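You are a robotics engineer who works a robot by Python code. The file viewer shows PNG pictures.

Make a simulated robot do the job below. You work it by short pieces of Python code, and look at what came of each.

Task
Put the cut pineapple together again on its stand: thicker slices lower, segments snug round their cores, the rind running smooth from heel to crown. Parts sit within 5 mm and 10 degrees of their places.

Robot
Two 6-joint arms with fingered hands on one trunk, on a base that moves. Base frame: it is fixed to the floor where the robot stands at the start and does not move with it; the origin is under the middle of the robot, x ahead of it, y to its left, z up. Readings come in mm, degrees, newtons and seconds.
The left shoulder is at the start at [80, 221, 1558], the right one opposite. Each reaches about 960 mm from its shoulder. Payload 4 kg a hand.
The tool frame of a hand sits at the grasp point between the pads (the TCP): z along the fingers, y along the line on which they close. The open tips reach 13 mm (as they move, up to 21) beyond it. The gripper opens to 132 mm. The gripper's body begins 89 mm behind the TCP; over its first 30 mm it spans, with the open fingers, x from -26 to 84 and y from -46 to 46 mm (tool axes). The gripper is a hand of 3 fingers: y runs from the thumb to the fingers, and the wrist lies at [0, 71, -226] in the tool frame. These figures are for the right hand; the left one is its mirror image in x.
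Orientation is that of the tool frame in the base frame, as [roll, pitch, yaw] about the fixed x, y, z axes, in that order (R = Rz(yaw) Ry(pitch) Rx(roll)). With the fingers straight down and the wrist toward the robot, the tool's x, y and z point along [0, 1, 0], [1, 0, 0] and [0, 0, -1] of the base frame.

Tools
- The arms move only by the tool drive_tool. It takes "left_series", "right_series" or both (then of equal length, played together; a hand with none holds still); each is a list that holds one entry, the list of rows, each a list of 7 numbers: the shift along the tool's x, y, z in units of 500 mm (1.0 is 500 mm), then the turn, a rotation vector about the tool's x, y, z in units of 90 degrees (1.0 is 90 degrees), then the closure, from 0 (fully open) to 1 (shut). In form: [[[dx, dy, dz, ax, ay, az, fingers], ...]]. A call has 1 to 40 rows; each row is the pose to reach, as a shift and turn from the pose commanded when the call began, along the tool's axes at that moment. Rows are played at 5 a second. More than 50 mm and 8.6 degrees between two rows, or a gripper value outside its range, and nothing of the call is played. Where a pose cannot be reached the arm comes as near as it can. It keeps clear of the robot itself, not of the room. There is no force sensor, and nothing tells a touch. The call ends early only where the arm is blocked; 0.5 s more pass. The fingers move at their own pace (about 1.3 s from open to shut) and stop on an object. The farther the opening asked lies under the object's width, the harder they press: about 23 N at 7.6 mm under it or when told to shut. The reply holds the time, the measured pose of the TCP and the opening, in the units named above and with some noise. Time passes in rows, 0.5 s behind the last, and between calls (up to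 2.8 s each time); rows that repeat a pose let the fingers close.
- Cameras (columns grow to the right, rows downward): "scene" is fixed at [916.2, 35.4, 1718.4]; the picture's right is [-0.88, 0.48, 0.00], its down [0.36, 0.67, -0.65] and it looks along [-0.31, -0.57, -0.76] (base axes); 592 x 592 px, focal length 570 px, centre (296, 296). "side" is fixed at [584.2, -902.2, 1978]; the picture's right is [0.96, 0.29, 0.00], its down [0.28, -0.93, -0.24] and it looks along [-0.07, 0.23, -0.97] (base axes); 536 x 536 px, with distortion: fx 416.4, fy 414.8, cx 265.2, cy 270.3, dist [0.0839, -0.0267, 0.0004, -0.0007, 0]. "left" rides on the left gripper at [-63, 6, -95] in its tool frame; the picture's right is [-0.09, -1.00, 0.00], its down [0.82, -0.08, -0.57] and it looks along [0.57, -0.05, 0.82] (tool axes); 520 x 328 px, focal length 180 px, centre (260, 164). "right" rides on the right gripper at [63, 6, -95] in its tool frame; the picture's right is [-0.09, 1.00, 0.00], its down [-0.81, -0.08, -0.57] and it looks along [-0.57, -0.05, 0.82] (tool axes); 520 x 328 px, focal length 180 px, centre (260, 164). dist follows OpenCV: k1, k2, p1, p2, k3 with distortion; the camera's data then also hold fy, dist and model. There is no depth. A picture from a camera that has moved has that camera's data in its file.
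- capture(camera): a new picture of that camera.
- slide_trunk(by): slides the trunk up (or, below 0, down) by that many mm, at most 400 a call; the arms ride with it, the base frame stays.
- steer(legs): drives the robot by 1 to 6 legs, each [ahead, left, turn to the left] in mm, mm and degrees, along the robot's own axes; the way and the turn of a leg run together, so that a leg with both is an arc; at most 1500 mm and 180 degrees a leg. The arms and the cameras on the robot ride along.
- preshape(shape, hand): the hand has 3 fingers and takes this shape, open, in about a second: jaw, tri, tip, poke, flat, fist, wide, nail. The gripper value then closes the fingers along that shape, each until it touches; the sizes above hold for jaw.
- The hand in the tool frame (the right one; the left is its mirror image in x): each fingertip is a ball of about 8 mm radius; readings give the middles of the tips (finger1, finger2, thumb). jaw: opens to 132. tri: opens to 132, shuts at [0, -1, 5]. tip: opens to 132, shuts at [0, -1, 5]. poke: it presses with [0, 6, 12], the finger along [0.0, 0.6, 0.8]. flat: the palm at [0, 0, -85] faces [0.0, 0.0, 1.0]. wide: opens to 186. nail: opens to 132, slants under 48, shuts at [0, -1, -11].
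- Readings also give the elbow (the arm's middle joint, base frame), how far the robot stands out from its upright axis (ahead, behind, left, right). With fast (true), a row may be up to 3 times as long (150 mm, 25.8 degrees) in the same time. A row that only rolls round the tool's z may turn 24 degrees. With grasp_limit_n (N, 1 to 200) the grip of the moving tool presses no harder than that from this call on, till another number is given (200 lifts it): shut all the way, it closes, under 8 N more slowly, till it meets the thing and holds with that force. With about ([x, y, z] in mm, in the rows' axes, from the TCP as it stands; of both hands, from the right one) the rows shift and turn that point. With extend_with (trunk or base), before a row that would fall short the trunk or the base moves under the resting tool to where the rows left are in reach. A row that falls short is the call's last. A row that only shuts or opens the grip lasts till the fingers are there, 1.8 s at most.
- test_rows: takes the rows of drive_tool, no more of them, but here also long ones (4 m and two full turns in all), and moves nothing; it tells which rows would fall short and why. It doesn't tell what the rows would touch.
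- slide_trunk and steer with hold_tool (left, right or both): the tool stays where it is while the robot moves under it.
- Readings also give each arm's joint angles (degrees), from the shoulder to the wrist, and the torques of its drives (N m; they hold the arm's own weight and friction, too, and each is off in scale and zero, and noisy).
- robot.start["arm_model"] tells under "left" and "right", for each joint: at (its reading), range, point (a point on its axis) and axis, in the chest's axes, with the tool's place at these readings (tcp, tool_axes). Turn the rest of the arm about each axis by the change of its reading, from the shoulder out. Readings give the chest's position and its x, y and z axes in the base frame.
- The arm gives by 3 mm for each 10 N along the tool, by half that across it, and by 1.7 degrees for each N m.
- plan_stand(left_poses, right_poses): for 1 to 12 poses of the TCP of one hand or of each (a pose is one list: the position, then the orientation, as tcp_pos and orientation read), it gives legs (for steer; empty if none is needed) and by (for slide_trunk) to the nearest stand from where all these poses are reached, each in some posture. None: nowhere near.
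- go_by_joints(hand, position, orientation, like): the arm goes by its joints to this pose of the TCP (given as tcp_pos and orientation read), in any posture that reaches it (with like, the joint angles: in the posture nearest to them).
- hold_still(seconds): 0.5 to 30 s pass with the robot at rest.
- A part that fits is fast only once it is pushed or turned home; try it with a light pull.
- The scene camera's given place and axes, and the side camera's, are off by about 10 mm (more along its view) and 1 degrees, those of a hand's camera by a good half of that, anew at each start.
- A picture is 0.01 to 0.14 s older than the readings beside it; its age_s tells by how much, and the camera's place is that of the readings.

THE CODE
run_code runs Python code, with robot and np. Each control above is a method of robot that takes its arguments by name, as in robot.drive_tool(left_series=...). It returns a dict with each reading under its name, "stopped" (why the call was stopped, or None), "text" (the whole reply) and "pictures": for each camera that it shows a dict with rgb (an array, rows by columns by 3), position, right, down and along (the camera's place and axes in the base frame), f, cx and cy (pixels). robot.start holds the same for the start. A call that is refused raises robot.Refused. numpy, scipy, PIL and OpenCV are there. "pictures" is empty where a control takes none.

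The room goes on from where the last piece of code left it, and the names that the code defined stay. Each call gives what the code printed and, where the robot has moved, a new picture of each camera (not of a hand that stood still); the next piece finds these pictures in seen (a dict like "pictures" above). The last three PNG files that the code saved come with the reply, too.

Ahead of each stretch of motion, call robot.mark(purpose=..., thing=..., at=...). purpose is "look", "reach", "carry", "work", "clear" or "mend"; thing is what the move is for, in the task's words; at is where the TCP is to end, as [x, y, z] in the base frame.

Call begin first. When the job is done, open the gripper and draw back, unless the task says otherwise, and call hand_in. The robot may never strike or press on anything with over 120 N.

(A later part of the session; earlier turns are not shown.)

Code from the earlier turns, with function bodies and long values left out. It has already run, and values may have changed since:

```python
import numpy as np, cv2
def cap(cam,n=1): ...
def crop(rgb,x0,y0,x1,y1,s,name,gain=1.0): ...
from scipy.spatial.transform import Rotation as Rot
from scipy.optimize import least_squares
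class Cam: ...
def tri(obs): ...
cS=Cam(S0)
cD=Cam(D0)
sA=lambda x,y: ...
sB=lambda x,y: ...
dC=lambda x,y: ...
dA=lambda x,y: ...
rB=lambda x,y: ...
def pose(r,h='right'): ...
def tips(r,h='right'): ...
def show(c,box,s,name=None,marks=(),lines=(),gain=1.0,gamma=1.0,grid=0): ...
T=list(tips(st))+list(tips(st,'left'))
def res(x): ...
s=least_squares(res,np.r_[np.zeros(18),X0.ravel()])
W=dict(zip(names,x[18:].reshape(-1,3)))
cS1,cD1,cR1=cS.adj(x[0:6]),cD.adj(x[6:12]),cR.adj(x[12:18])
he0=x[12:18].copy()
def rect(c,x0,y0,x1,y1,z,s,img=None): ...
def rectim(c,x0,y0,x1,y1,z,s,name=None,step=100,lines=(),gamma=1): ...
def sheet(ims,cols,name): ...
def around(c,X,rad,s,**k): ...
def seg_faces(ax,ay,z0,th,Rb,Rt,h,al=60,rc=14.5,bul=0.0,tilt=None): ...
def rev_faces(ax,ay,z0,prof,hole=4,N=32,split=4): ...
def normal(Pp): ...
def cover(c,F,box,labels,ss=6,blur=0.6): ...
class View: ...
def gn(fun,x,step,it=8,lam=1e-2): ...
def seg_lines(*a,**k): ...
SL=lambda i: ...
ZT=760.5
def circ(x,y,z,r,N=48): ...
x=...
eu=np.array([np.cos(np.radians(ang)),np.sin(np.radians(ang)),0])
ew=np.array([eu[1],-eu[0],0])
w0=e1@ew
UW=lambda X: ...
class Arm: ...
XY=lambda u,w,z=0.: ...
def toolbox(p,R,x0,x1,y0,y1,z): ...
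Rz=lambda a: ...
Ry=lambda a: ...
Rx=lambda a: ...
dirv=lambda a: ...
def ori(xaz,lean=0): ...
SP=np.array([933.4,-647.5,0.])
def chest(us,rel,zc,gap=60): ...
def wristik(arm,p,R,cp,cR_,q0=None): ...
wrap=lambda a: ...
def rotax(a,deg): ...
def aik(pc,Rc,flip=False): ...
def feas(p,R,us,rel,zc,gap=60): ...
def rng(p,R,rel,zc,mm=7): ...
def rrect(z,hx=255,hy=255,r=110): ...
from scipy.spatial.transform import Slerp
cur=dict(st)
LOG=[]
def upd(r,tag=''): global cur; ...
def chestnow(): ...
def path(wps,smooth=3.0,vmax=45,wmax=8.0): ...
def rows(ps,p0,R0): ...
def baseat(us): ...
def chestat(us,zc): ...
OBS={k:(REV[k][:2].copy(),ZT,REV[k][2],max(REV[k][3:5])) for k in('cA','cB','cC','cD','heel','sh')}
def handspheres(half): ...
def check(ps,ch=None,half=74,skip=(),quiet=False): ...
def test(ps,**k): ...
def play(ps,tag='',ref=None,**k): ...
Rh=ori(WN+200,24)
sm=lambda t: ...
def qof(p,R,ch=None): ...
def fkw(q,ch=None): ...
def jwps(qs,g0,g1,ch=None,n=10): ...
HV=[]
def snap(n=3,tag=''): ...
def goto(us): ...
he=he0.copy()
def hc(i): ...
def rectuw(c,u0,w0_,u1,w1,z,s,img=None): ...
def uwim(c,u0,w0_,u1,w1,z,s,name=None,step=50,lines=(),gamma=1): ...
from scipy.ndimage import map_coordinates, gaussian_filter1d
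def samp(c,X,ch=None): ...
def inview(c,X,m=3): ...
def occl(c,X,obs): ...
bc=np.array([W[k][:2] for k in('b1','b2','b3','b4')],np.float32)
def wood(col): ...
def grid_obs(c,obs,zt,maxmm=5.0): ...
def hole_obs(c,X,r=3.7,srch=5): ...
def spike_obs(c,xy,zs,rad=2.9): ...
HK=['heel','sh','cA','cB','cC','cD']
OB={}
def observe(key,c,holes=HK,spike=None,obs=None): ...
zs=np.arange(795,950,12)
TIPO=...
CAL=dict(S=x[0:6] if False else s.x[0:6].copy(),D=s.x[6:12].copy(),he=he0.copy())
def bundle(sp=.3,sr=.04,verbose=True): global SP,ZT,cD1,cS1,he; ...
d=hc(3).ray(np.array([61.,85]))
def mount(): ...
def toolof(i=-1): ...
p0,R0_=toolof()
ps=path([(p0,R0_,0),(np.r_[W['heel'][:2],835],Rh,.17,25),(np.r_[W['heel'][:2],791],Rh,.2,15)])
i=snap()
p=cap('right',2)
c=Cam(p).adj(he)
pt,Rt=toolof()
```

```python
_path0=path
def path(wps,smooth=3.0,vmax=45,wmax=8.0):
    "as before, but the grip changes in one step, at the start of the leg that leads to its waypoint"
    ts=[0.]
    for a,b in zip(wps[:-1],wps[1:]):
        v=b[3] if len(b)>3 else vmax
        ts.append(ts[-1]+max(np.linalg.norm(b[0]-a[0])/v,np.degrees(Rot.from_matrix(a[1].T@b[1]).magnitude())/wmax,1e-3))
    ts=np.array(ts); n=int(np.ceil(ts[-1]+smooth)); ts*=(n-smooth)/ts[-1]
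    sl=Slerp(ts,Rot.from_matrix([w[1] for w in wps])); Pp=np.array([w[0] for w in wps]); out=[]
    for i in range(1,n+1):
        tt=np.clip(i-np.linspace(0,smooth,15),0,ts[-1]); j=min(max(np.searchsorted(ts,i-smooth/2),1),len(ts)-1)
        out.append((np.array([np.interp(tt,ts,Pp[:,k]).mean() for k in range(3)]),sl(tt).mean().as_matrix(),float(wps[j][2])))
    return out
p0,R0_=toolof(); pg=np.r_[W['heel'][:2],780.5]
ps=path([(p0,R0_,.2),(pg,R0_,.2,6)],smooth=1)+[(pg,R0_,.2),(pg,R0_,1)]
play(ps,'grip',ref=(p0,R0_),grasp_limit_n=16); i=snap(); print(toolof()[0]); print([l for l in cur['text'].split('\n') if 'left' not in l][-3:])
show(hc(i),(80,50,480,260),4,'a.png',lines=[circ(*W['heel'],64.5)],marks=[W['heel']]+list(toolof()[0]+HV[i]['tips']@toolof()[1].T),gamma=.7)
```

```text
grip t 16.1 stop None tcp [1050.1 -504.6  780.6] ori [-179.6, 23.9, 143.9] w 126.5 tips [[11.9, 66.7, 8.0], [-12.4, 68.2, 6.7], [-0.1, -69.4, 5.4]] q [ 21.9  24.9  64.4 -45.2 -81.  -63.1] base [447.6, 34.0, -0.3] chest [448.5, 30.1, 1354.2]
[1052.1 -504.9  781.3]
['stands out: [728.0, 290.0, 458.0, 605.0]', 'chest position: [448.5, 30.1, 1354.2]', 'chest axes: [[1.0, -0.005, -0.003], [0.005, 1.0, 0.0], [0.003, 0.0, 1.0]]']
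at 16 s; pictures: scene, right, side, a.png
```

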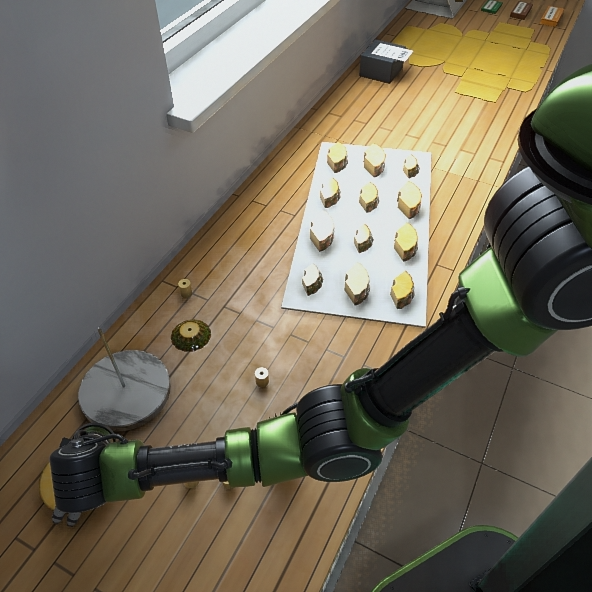

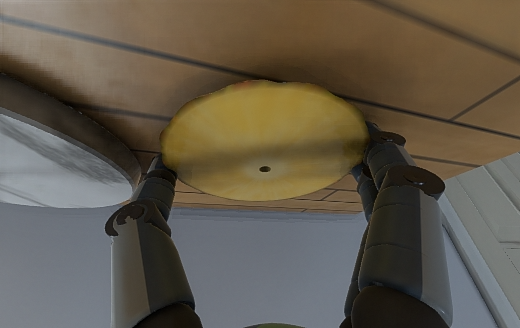

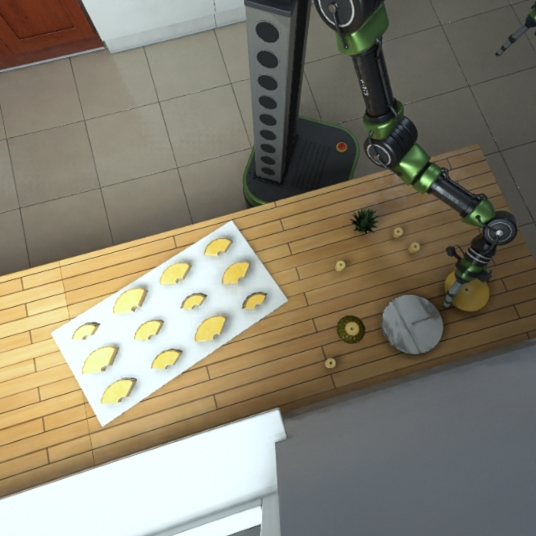

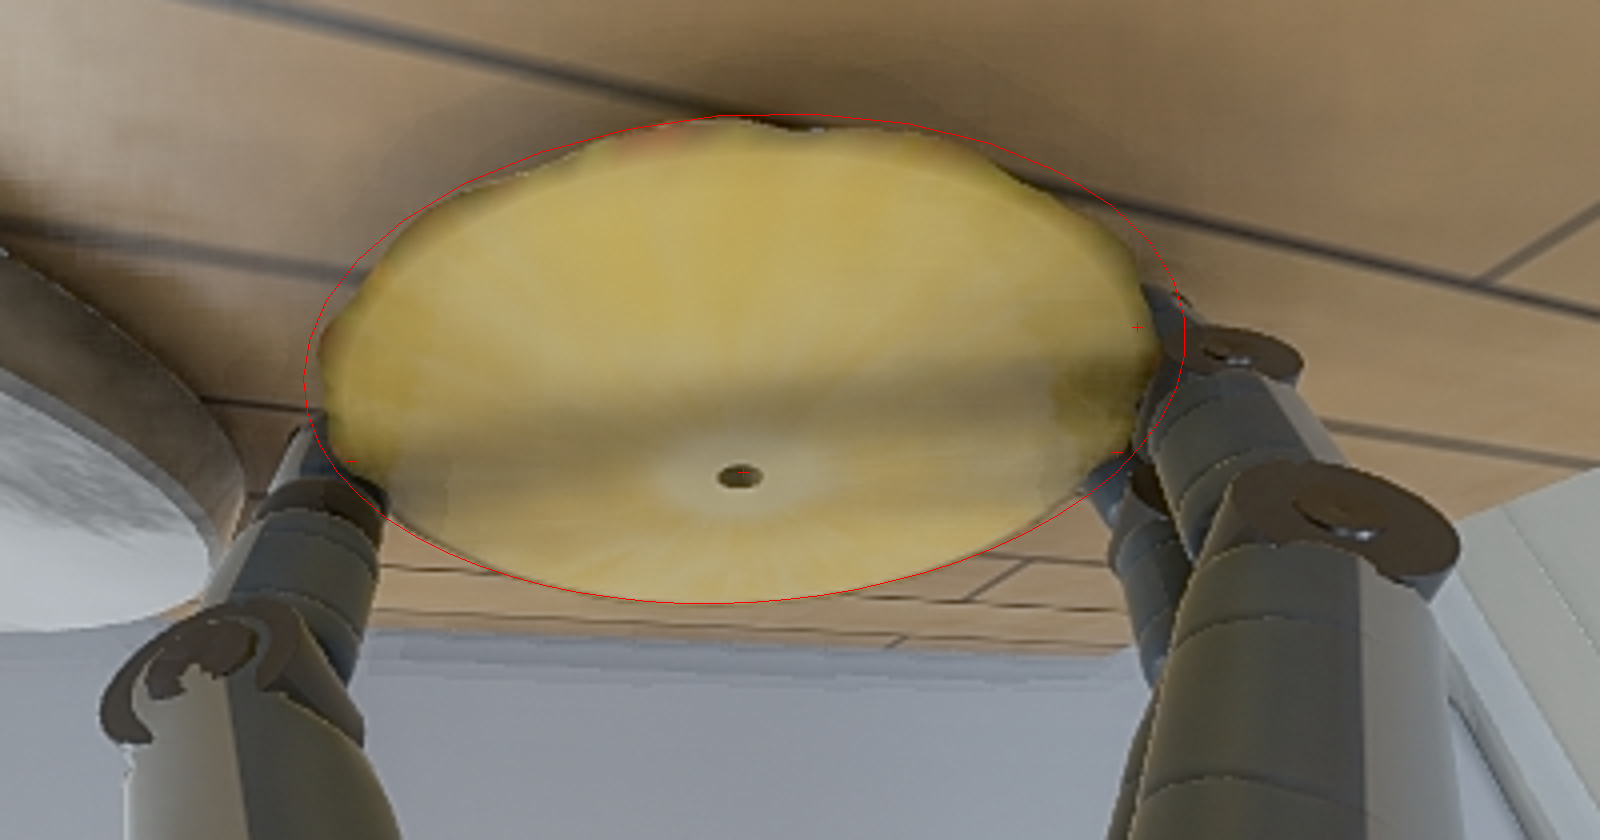

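```python
observe(4,hc(4),['heel']); bundle(verbose=False)
robot.mark(purpose='carry',thing='heel',at=[930,-645,800])
p0,R0_=toolof()
ps=path([(p0,R0_,1),(p0+[0,0,40],R0_,1,12)],smooth=2)
play(ps,'lift',ref=(p0,R0_)); i=snap(); p1,R1=toolof(); print(p1,toolof(i-1)[0])
Xh=W['heel']+p1-p0
show(hc(i),(80,50,480,260),4,'a.png',lines=[circ(*Xh,64.5)],marks=[Xh]+list(p1+HV[i]['tips']@R1.T),gamma=.7)
```

```text
4 12 {'heel': array([0.3, 0.1])} 0 
cost 125.46111647105158 he [-2.84 -1.25 -8.1  -0.33  0.35  0.14] +- [0.54 0.7  0.79 0.04 0.06 0.04] ZT 760.20 +- 0.95 spike [ 930.36 -645.62    0.  ] [0.79 0.62]
lift t 17.8 stop None tcp [1050.9 -503.3  819.1] ori [-179.8, 23.8, 143.9] w 126.5 tips [[12.3, 66.2, 6.6], [-11.7, 67.4, 7.0], [-0.6, -67.6, 6.5]] q [ 21.9  24.3  72.  -44.5 -86.  -68. ] base [447.6, 34.0, -0.3] chest [449.1, 29.7, 1354.1]
[1050.9 -504.   820.2] [1052.1 -504.8  781.1]
at 18 s; pictures: scene, right, side, a.png
```

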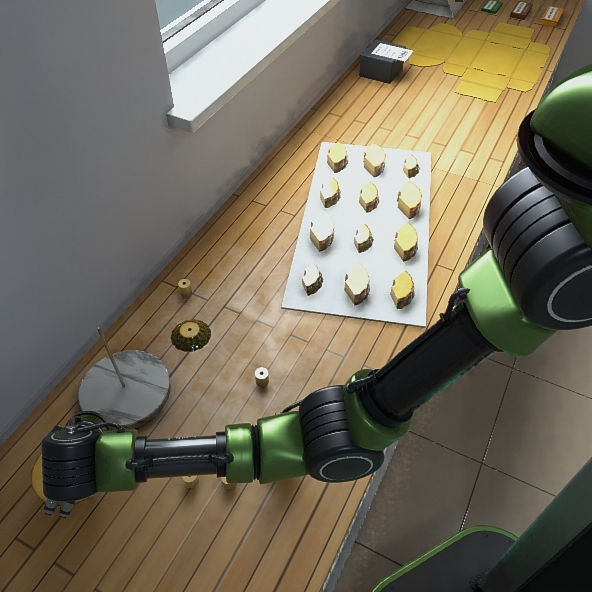

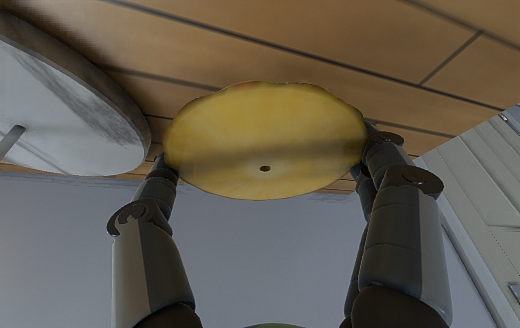

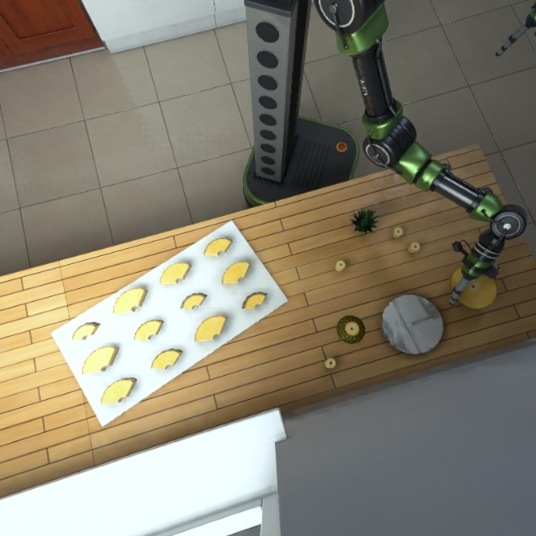

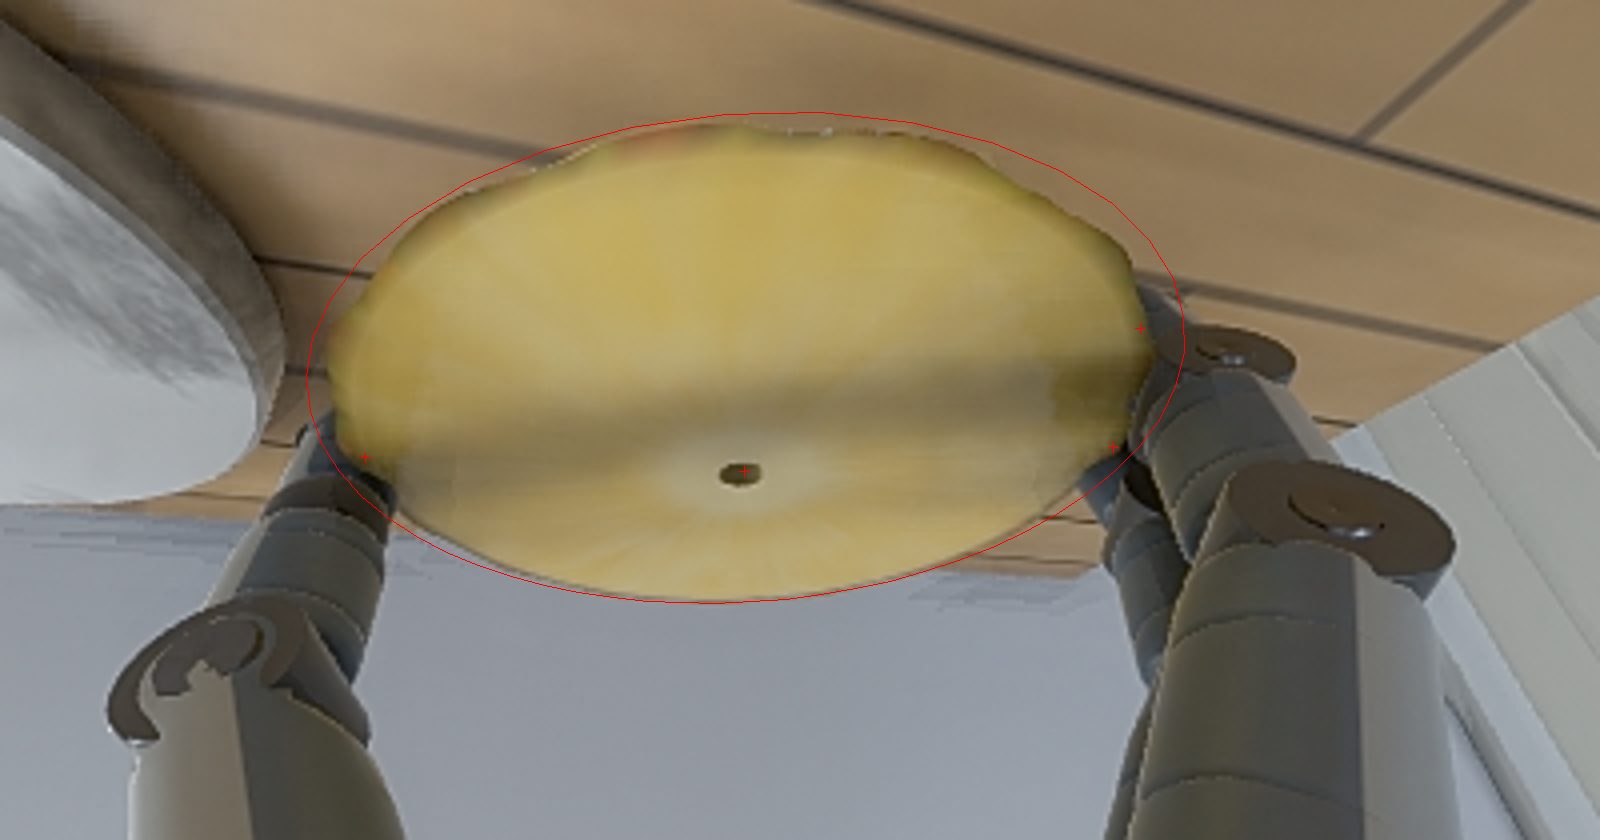

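```python
def outline(c,O,Rm,r0,ths,srch=6):
    out=[]
    for th in ths:
        d=Rm@dirv(th); t=Rm@dirv(th+90); rs=r0+np.arange(-srch,srch+.01,.2)
        G=O+rs[:,None,None]*d+np.array([-1,0,1])[None,:,None]*t
        if not inview(c,G,1).all(): out.append(np.nan); continue
        I=samp(c,G).mean(1); y=I[:,1]-I[:,2]+.3*I[:,1]; g=-gaussian_filter1d(y,3,order=1); j=g.argmax(); sl=slice(max(j-10,0),j+11); wt=np.maximum(g[sl]-.6*g[j],0)
        out.append((wt*rs[sl]).sum()/wt.sum() if g[j]>.5 else np.nan)
    return np.array(out)
ths=np.arange(0,360,5.); r3=outline(hc(3),W['heel'],np.eye(3),64,ths); r4=outline(hc(4),W['heel'],np.eye(3),64,ths)
print(np.nanmean(r3),np.nanmean(r4),np.nanstd(r3-r4))
def fit_heel(i,X):
    c=hc(i); O=X.copy(); Rm=np.eye(3); rel=wrap(ths-143.7); use=(abs(abs(rel)-90)>22)&np.isfinite(r4)
    for rep in range(2):
        r=outline(c,O,Rm,63.5,ths); ok=use&np.isfinite(r); uv=c.proj(np.array([O+Rm@dirv(t)*q for t,q in zip(ths[ok],r[ok])])); hu=hole_obs(c,O); D=c.ray(uv)
        def f(x):
            R=Rot.from_rotvec(np.radians(x[3:])).as_matrix(); n=R[:,2]; P_=(c.pos+D*(((x[:3]-c.pos)@n)/(D@n))[:,None]-x[:3])@R
            th=np.degrees(np.arctan2(P_[:,1],P_[:,0])); g=np.isfinite(r4)
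            return np.r_[(np.hypot(P_[:,0],P_[:,1])-np.interp(th,ths[g],r4[g],period=360))/.6,(c.proj(x[:3])-hu)/.2,x[5]/3]
        so=least_squares(f,np.r_[O,0,0,0],loss='soft_l1'); O=so.x[:3]; Rm=Rot.from_rotvec(np.radians(so.x[3:])).as_matrix()
    p,R=toolof(i); print(i,'heel',O,'tilt',so.x[3:],'rms %.2f'%np.sqrt(np.mean(so.fun**2)),'in tool',R.T@(O-p),'minus tcp',O-p); return O,Rm
fit_heel(4,W['heel']); fit_heel(5,W['heel']); Oh,Rmh=fit_heel(6,Xh)
ims=[around(c,Oh,r_,s_,lines=[Oh+circ(0,0,0,63.5)@Rmh.T],gamma=.7) for c,r_,s_ in((Cam(cap('side',2)).adj(CAL['D']),36,10),(Cam(cap('scene',2)).adj(CAL['S']),60,6))]
sheet(ims,2,'a.png')
```

```text
63.27738763484138 63.278686347866014 1.2911516998755066
4 heel [1052.9 -504.6  786. ] tilt [-0.  0. -0.] rms 0.06 in tool [ 2.  -0.4  3. ] minus tcp [-0.8  0.  -3.6]
5 heel [1054.6 -507.   784.4] tilt [-0.7 -0.9 -0.6] rms 0.92 in tool [-4.4 -0.3 -1.7] minus tcp [ 2.5 -2.2  3.3]
6 heel [1054.5 -507.1  822.5] tilt [ 0.  -0.7 -0. ] rms 0.84 in tool [-5.2 -0.3 -0.2] minus tcp [ 3.6 -3.   2.3]
at 18 s; pictures: a.png
```

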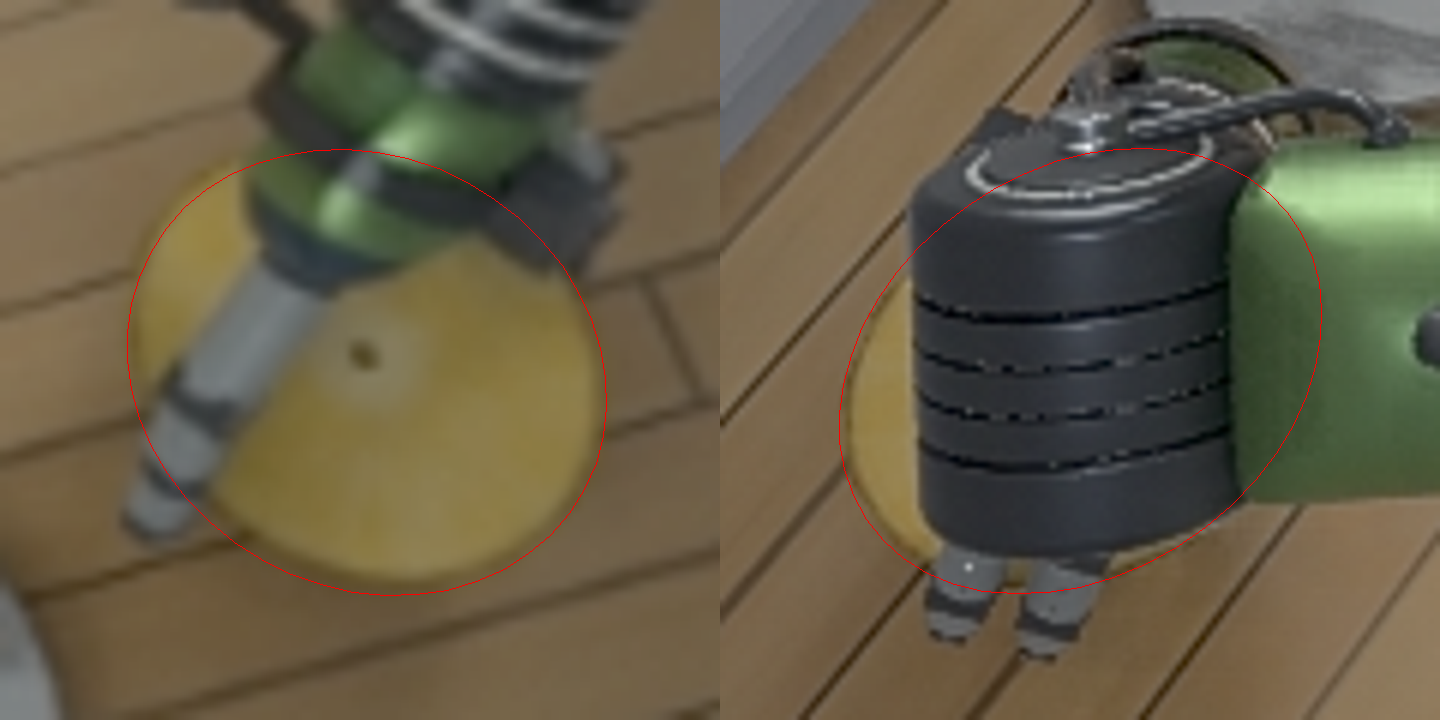

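```python
def fixed(name,n=3): return Cam(cap(name,n)).adj(CAL['S' if name=='scene' else 'D'])
cDn=fixed('side',4); hd=hole_obs(cDn,Oh,srch=7); hh=hole_obs(hc(6),Oh)
X,r_=tri([(cDn,hd),(hc(6),hh)]); print(X,r_,X-toolof(6)[0])
def gridlines(u0=-620,u1=820):
    g=CAL['g']; a=np.radians(g[0]); inv=lambda u,w:XY((u-150)*np.cos(a)-(w-300)*np.sin(a)+150,(u-150)*np.sin(a)+(w-300)*np.cos(a)+300,ZT)
    return [np.array([inv(u,w) for u in np.linspace(u0,u1,12)]) for w in g[1:16]]+[np.array([inv(u,w) for w in np.linspace(300,610,5)]) for u in g[16:] if u0<u<u1]
ims=[show(hc(i),(0,0,520,230),2.8,lines=gridlines(480,820)[8:]+[circ(*SP[:2],780,85)],gamma=.7) for i in(4,5,6)]
sheet(ims[:2],1,'a.png'); ims[2].save('b.png')
```

```text
[1051.5 -504.4  825.4] [array([-0.1,  0. ]), array([0.3, 0.2])] [ 0.7 -0.4  5.3]
at 18 s; pictures: a.png, b.png
```

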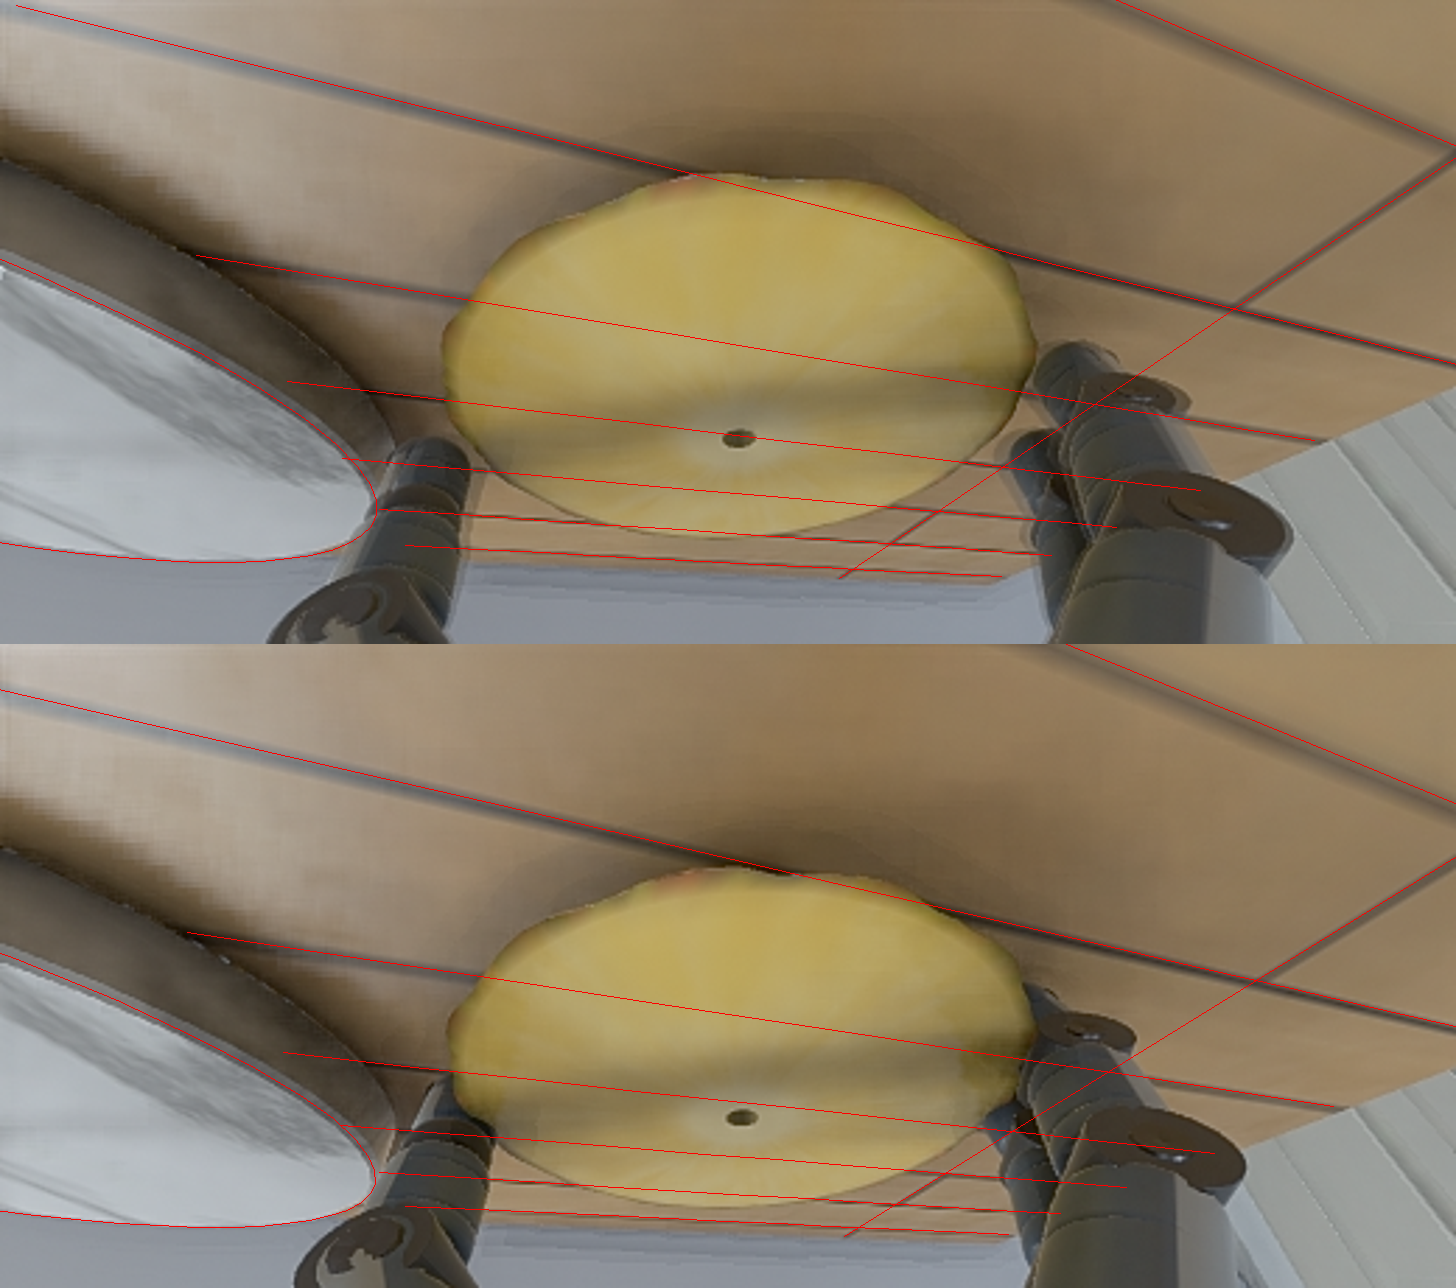

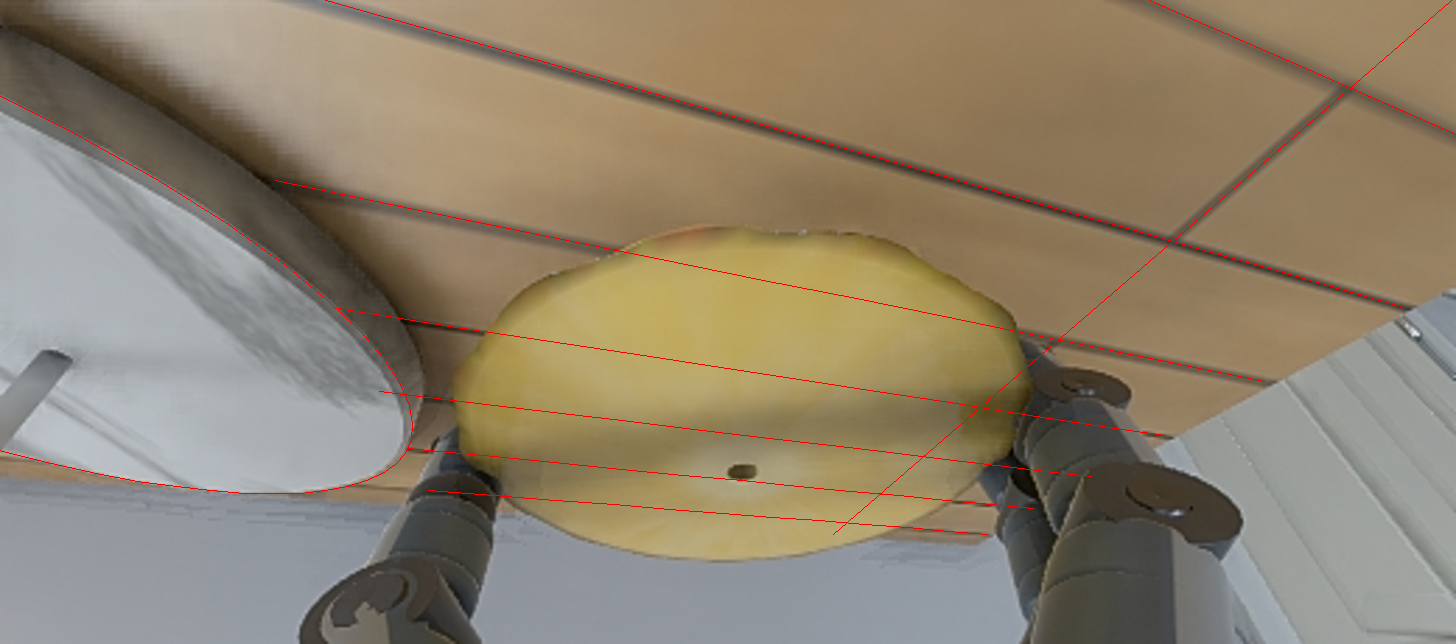

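```python
X5=hc(5).onz(hole_obs(hc(5),W['heel']),W['heel'][2]); print(X5,W['heel'])
r5=outline(hc(5),X5,np.eye(3),63,ths); r6=outline(hc(6),X,np.eye(3),63,ths)
import matplotlib; matplotlib.use('Agg'); import matplotlib.pyplot as plt
plt.figure(figsize=(12,4))
for r,l in((r3,'3'),(r4,'4'),(r5,'5'),(r6,'6')): plt.plot(ths,r,'.-',label=l)
plt.legend(); plt.grid(); plt.savefig('a.png'); plt.close()
sheet([rectim(hc(i),X_[0]-75,X_[1]-75,X_[0]+75,X_[1]+75,X_[2],3.3,step=0,lines=[circ(*X_,63.3)],gamma=.7) for i,X_ in((4,W['heel']),(5,X5),(6,X))],3,'b.png')
```

```text
[1053.5 -506.1  786. ] [1052.9 -504.6  786. ]
Traceback (most recent call last):
  File "code29", line 4, in <module>
    import matplotlib; matplotlib.use('Agg'); import matplotlib.pyplot as plt
    ^^^^^^^^^^^^^^^^^
ModuleNotFoundError: No module named 'matplotlib'
at 18 s; pictures: none, as the robot has not moved
```

```python
for j in range(0,72,3): print(ths[j],'%.1f %.1f %.1f %.1f'%(r3[j],r4[j],r5[j],r6[j]))
sheet([rectim(hc(i),X_[0]-75,X_[1]-75,X_[0]+75,X_[1]+75,X_[2],3.3,step=0,lines=[circ(*X_,63.3)],gamma=.7) for i,X_ in((4,W['heel']),(5,X5),(6,X))],3,'b.png')
```

```text
0.0 62.8 63.3 62.7 60.6
15.0 62.9 63.3 62.7 60.2
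30.0 63.0 62.6 61.0 59.6
45.0 63.7 62.7 60.7 59.0
60.0 63.6 62.6 61.9 60.3
75.0 63.5 63.3 62.0 60.2
90.0 64.3 63.7 62.5 60.9
105.0 nan 63.8 63.4 61.0
120.0 nan 64.0 64.1 62.0
135.0 nan 62.9 63.8 61.8
150.0 nan 63.9 64.7 62.1
165.0 nan 63.2 63.7 62.0
180.0 64.4 63.5 63.3 62.2
195.0 64.2 62.9 61.9 61.7
210.0 63.4 62.6 61.8 60.5
225.0 64.1 63.4 60.7 58.6
240.0 63.7 62.1 65.4 63.3
255.0 63.2 61.8 60.1 58.1
270.0 62.8 62.3 61.2 58.5
285.0 62.7 62.0 61.8 58.9
300.0 62.4 62.6 62.2 59.2
315.0 62.4 63.2 63.3 60.3
330.0 62.2 63.3 63.4 60.3
345.0 62.7 62.8 63.6 60.4
at 18 s; pictures: b.png
```

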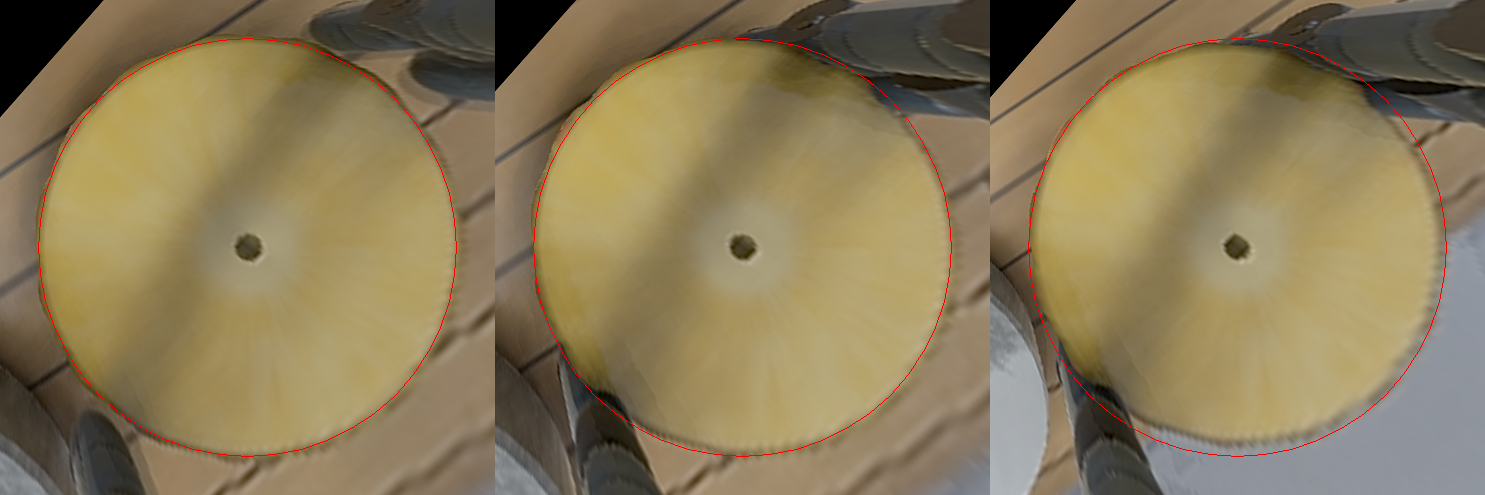

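```python
p0,R0_=toolof(); off=np.array([1.3,-1.2,4.6])   # hole on top minus TCP
ZTIP=963.; ZS=780.
pe=SP+[0,0,ZTIP+6+26]-off
ps=path([(p0,R0_,1),(p0+(pe-p0)*[.15,.15,0]+[0,0,pe[2]+10-p0[2]],R0_,1,30),(pe+[0,0,10],R0_,1,25),(pe,R0_,1,10)])
check(ps,half=68,skip=('heel',))
print(min(np.hypot(max(np.linalg.norm((p+off-SP)[:2])-65,0),max(p[2]+off[2]-26-ZTIP,0)) for p,_,_ in ps))
play(ps,'carry',ref=(p0,R0_)); i=snap(); p1,R1=toolof(); print(p1,pe)
cDn=fixed('side',4); cSn=fixed('scene',4); Xe=p1+off
sheet([around(cDn,Xe,36,8,lines=[circ(*Xe,63.3)],marks=[Xe,SP+[0,0,ZTIP]],gamma=.7),around(cSn,Xe,72,4,lines=[circ(*Xe,63.3)],marks=[Xe,SP+[0,0,ZTIP]],gamma=.7)],2,'a.png')
show(hc(i),(80,0,480,260),3.5,'b.png',lines=[circ(*Xe,63.3),np.array([SP+[0,0,z] for z in(780,ZTIP)])],marks=[Xe],gamma=.7)
```

```text
n 17 margins [ 64.8  90.7  49.2 119.2  12.8  71.2] minJ4 72 maxstep 4.0 qend [  42.2   26.8   97.2  -37.4  -94.4 -100.7]
 clear {'stand': '44 finger r0', 'spike': '27 finger r11'}
5.999999999999886
carry t 21.6 stop None tcp [ 929.7 -646.   990. ] ori [179.9, 23.7, 143.9] w 125.1 tips [[12.1, 64.6, 6.3], [-12.0, 65.6, 6.9], [0.2, -68.6, 5.2]] q [  42.4   26.4   98.1  -37.2  -94.6 -101. ] base [447.6, 34.0, -0.3] chest [449.7, 29.3, 1354.7]
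[ 929.8 -645.3  989.7] [ 929.1 -644.4  990.4]
at 22 s; pictures: scene, right, side, a.png, b.png
```

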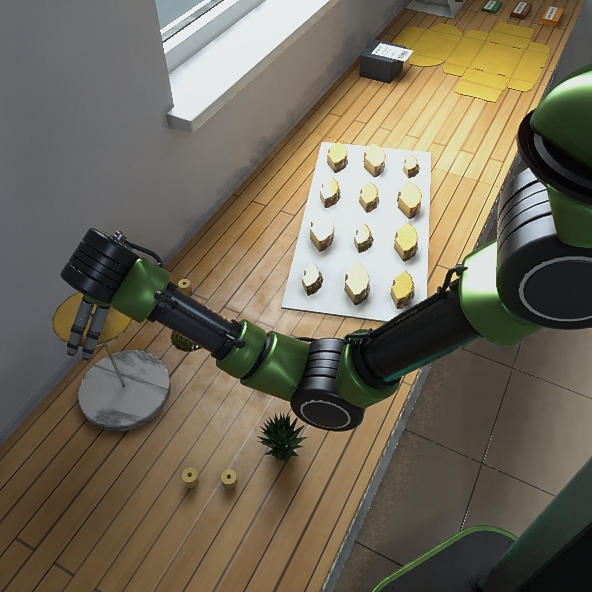

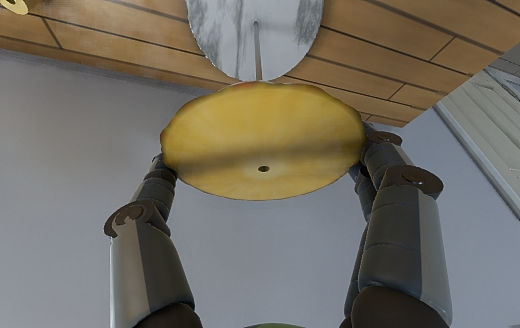

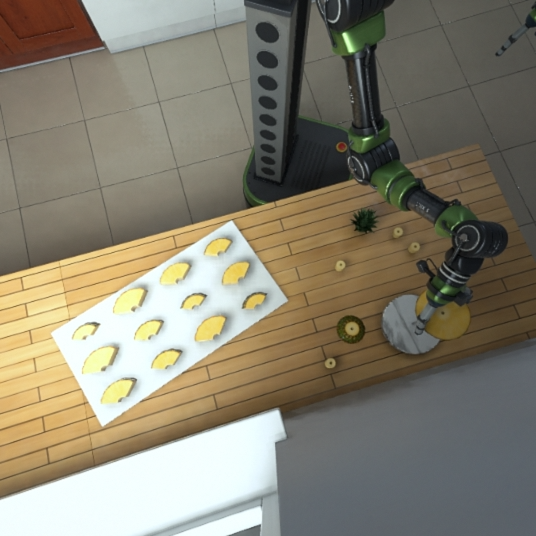

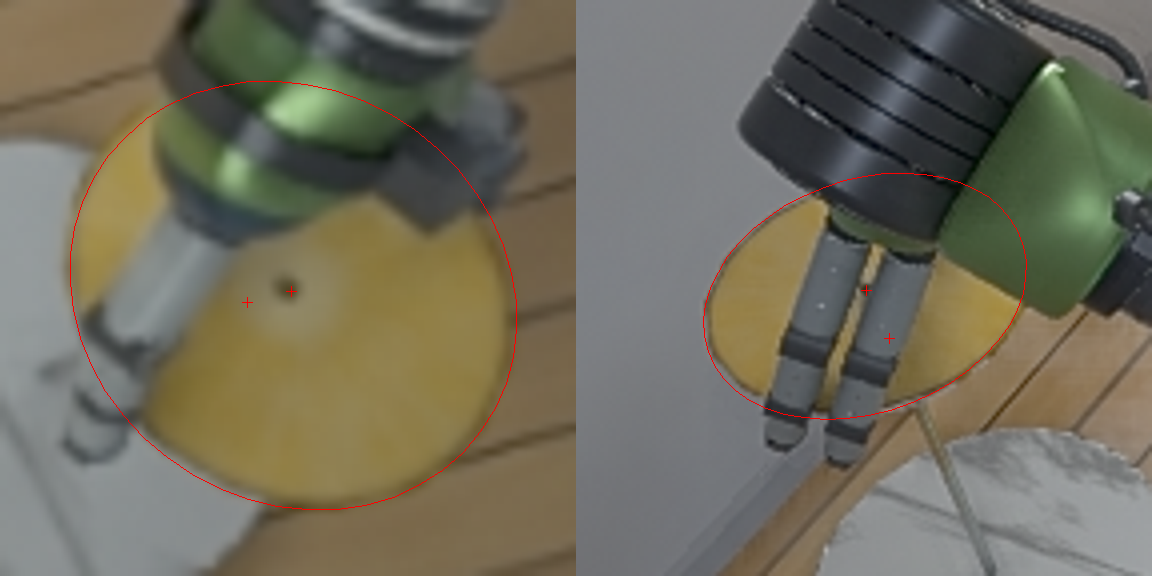

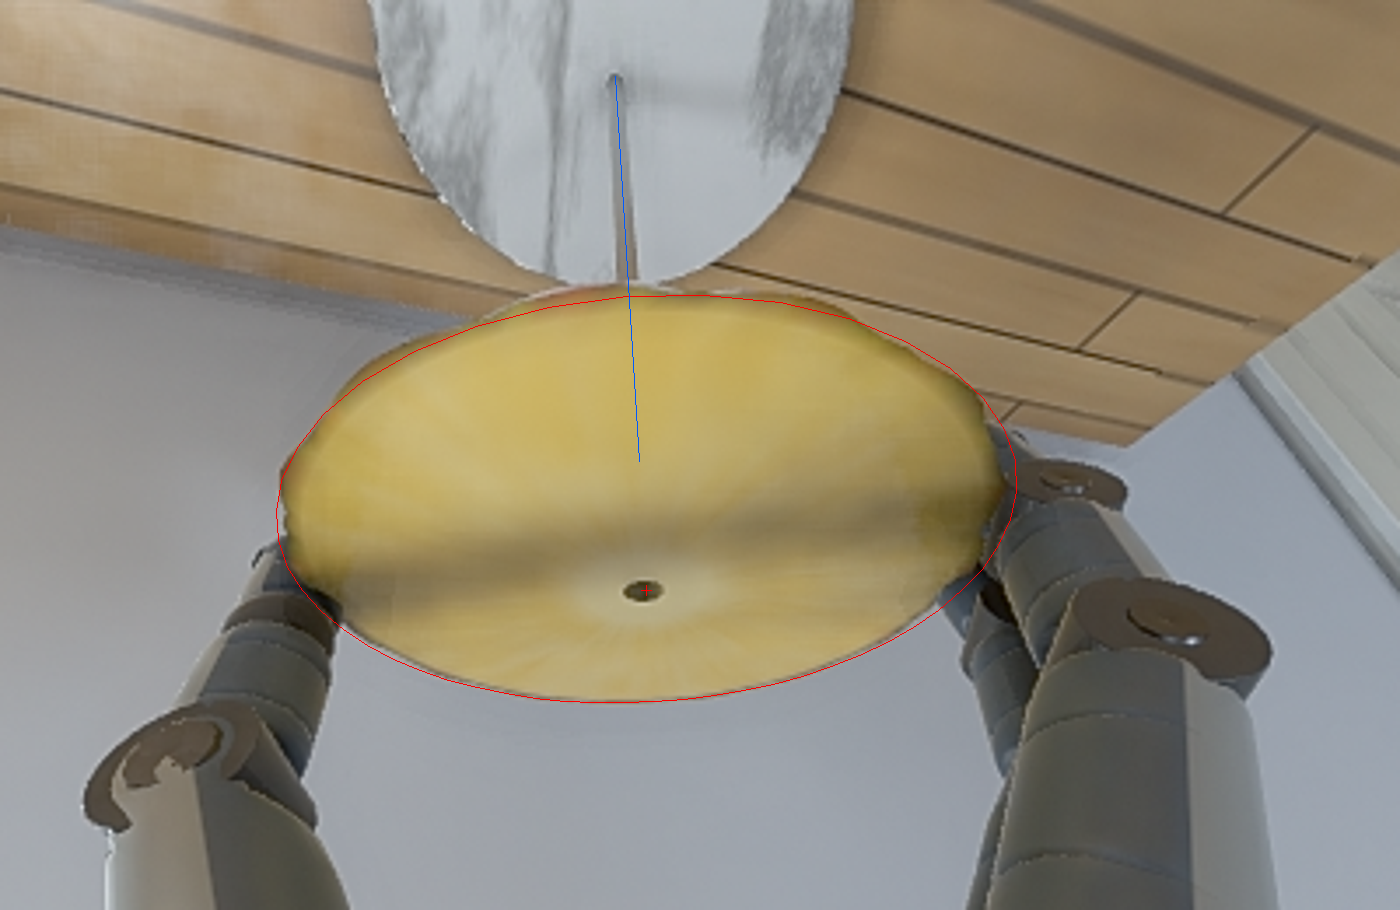

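```python
hd=hole_obs(cDn,Xe,srch=7); hh=hole_obs(hc(i),Xe); hs=cSn.proj(Xe)+[-.2,-.1]
print(tri([(cDn,hd),(hc(i),hh)]),tri([(cDn,hd),(hc(i),hh),(cSn,hs)]),SP)
print(hc(i).onz(hh,Xe[2]),cDn.onz(hd,Xe[2]))
so_=spike_obs(hc(i),SP[:2],np.arange(795,880,12)); d=hc(i).ray(so_[:,:2]); n=np.c_[d[:,1],-d[:,0]]; n/=np.linalg.norm(n,axis=1,keepdims=True); print(n@(SP[:2]-hc(i).pos[:2]),n[0])
r7=outline(hc(i),Xe,np.eye(3),63,ths); print(r7[::3])
around(cSn,Xe,14,24,name='a.png',marks=[Xe,SP+[0,0,Xe[2]]],gamma=.7)
```

```text
(array([ 928.5, -645.6,  995.7]), [array([ 0.1, -0. ]), array([-0.3, -0.1])]) (array([ 929.9, -646. ,  994.9]), [array([0.5, 0.3]), array([ 0.6, -0.2]), array([ 0.9, -0.2])]) [ 930.4 -645.6    0. ]
[ 930.7 -647.1  994.3] [ 928.7 -645.4  994.3]
[ 0.5  0.3 -0.2 -0.2  0.  -0.2 -0.1 -0. ] [-0.6 -0.8]
[61.  60.5 59.7 59.  60.3 60.7 61.2 61.5 62.2 62.4 63.1 63.9 63.  62.  61.4 59.8 59.8 59.3 59.8 60.1 60.1 60.9 60.9 60.9]
at 22 s; pictures: a.png
```

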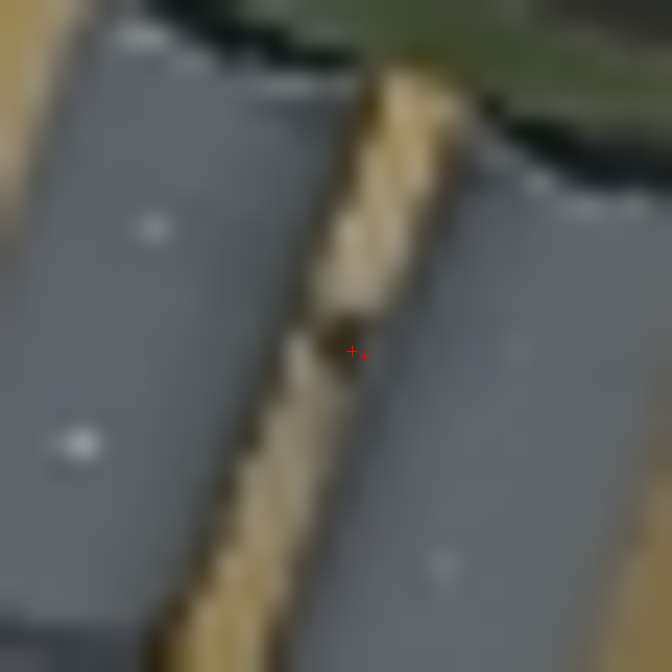

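```python
p0,R0_=toolof(); pe=p0+[.5,.7,-17]
ps=path([(p0,R0_,1),(p0+[.5,.7,-3],R0_,1,4),(pe,R0_,1,5)],smooth=1.5)
play(ps,'thread',ref=(p0,R0_)); i=snap(); p1,R1=toolof(); print(p1,pe); Xe=p1+off
print(hole_obs(hc(i),Xe),hh)
show(hc(i),(80,0,480,260),3.5,'b.png',lines=[circ(*Xe,63.3),np.array([SP+[0,0,z] for z in(780,ZTIP)])],marks=[Xe],gamma=.7)
```

```text
thread t 23.2 stop None tcp [ 930.  -645.6  972.8] ori [-179.9, 23.7, 143.9] w 125.1 tips [[12.1, 64.6, 6.3], [-12.0, 65.6, 6.9], [0.2, -68.6, 5.2]] q [ 42.4  25.2  96.9 -37.2 -92.7 -99.5] base [447.6, 34.0, -0.3] chest [449.6, 29.3, 1354.7]
[ 929.4 -644.4  972.8] [ 930.3 -644.6  972.7]
[263.8 168.9] [263.8 168.9]
at 23 s; pictures: scene, right, side, b.png
```

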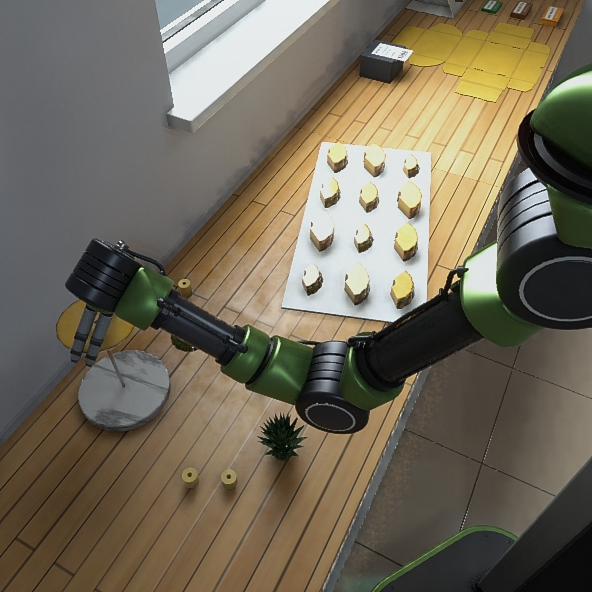

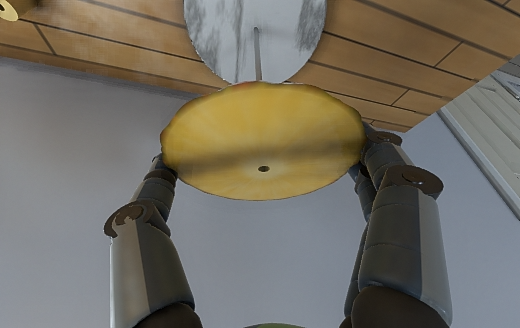

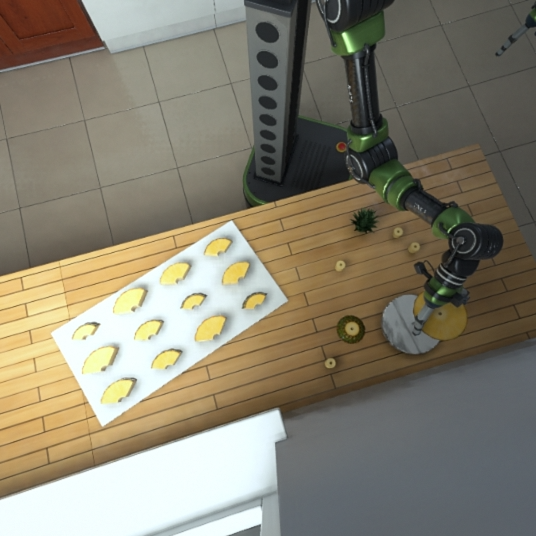

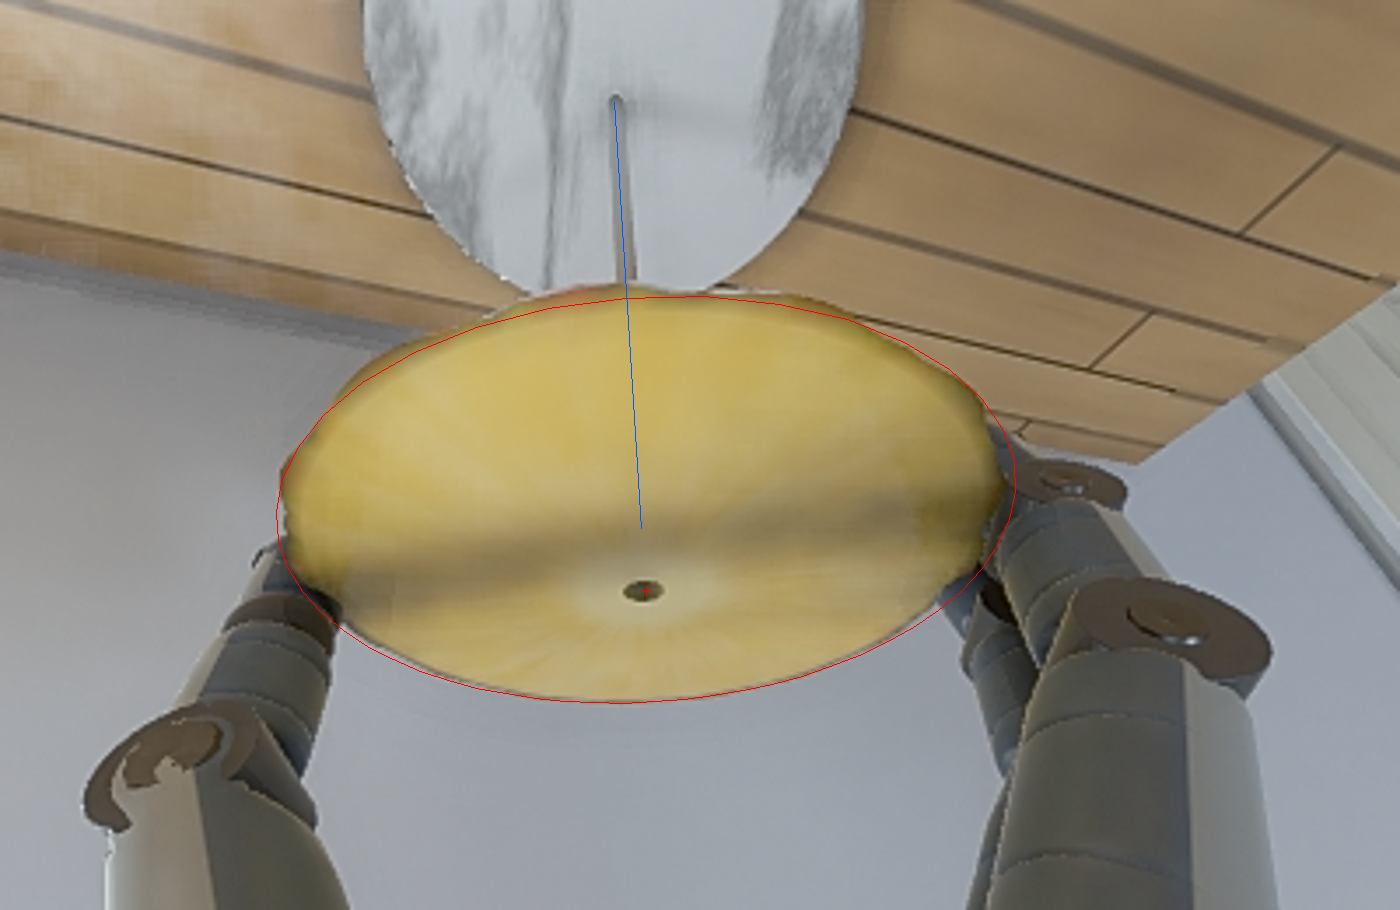

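```python
p0,R0_=toolof(); pe=np.r_[p0[:2]+[.2,0],801.3]
ps=path([(p0,R0_,1),(p0-[0,0,25],R0_,1,10),(pe+[0,0,12],R0_,1,20),(pe,R0_,1,6)],smooth=2)
check(ps,half=68,skip=('heel',))
play(ps,'slide',ref=(p0,R0_)); i=snap(); p1,R1=toolof(); print(p1,pe); Xe=p1+off
show(hc(i),(60,0,480,328),3.2,'b.png',lines=[circ(*Xe,63.3),np.array([SP+[0,0,z] for z in(780,900)]),circ(*SP[:2],780.3,85)],marks=[Xe],gamma=.7)
```

```text
n 14 margins [ 64.9  85.9  51.3 124.3  22.9  73.1] minJ4 75 maxstep 3.0 qend [ 42.1  20.   75.  -39.7 -71.6 -82.6]
 clear {'table': '24 finger r13', 'stand': '4 finger r13', 'spike': '14 palm r11'}
slide t 26.3 stop None tcp [ 930.2 -644.4  802. ] ori [-179.9, 23.8, 143.9] w 125.8 tips [[12.1, 64.6, 6.3], [-12.0, 65.6, 6.9], [0.2, -68.6, 5.2]] q [ 42.2  19.4  76.1 -39.5 -71.9 -82.9] base [447.6, 34.0, -0.3] chest [449.4, 29.5, 1354.7]
[ 930.  -644.4  801.8] [ 929.6 -644.4  801.3]
at 26 s; pictures: scene, right, side, b.png
```

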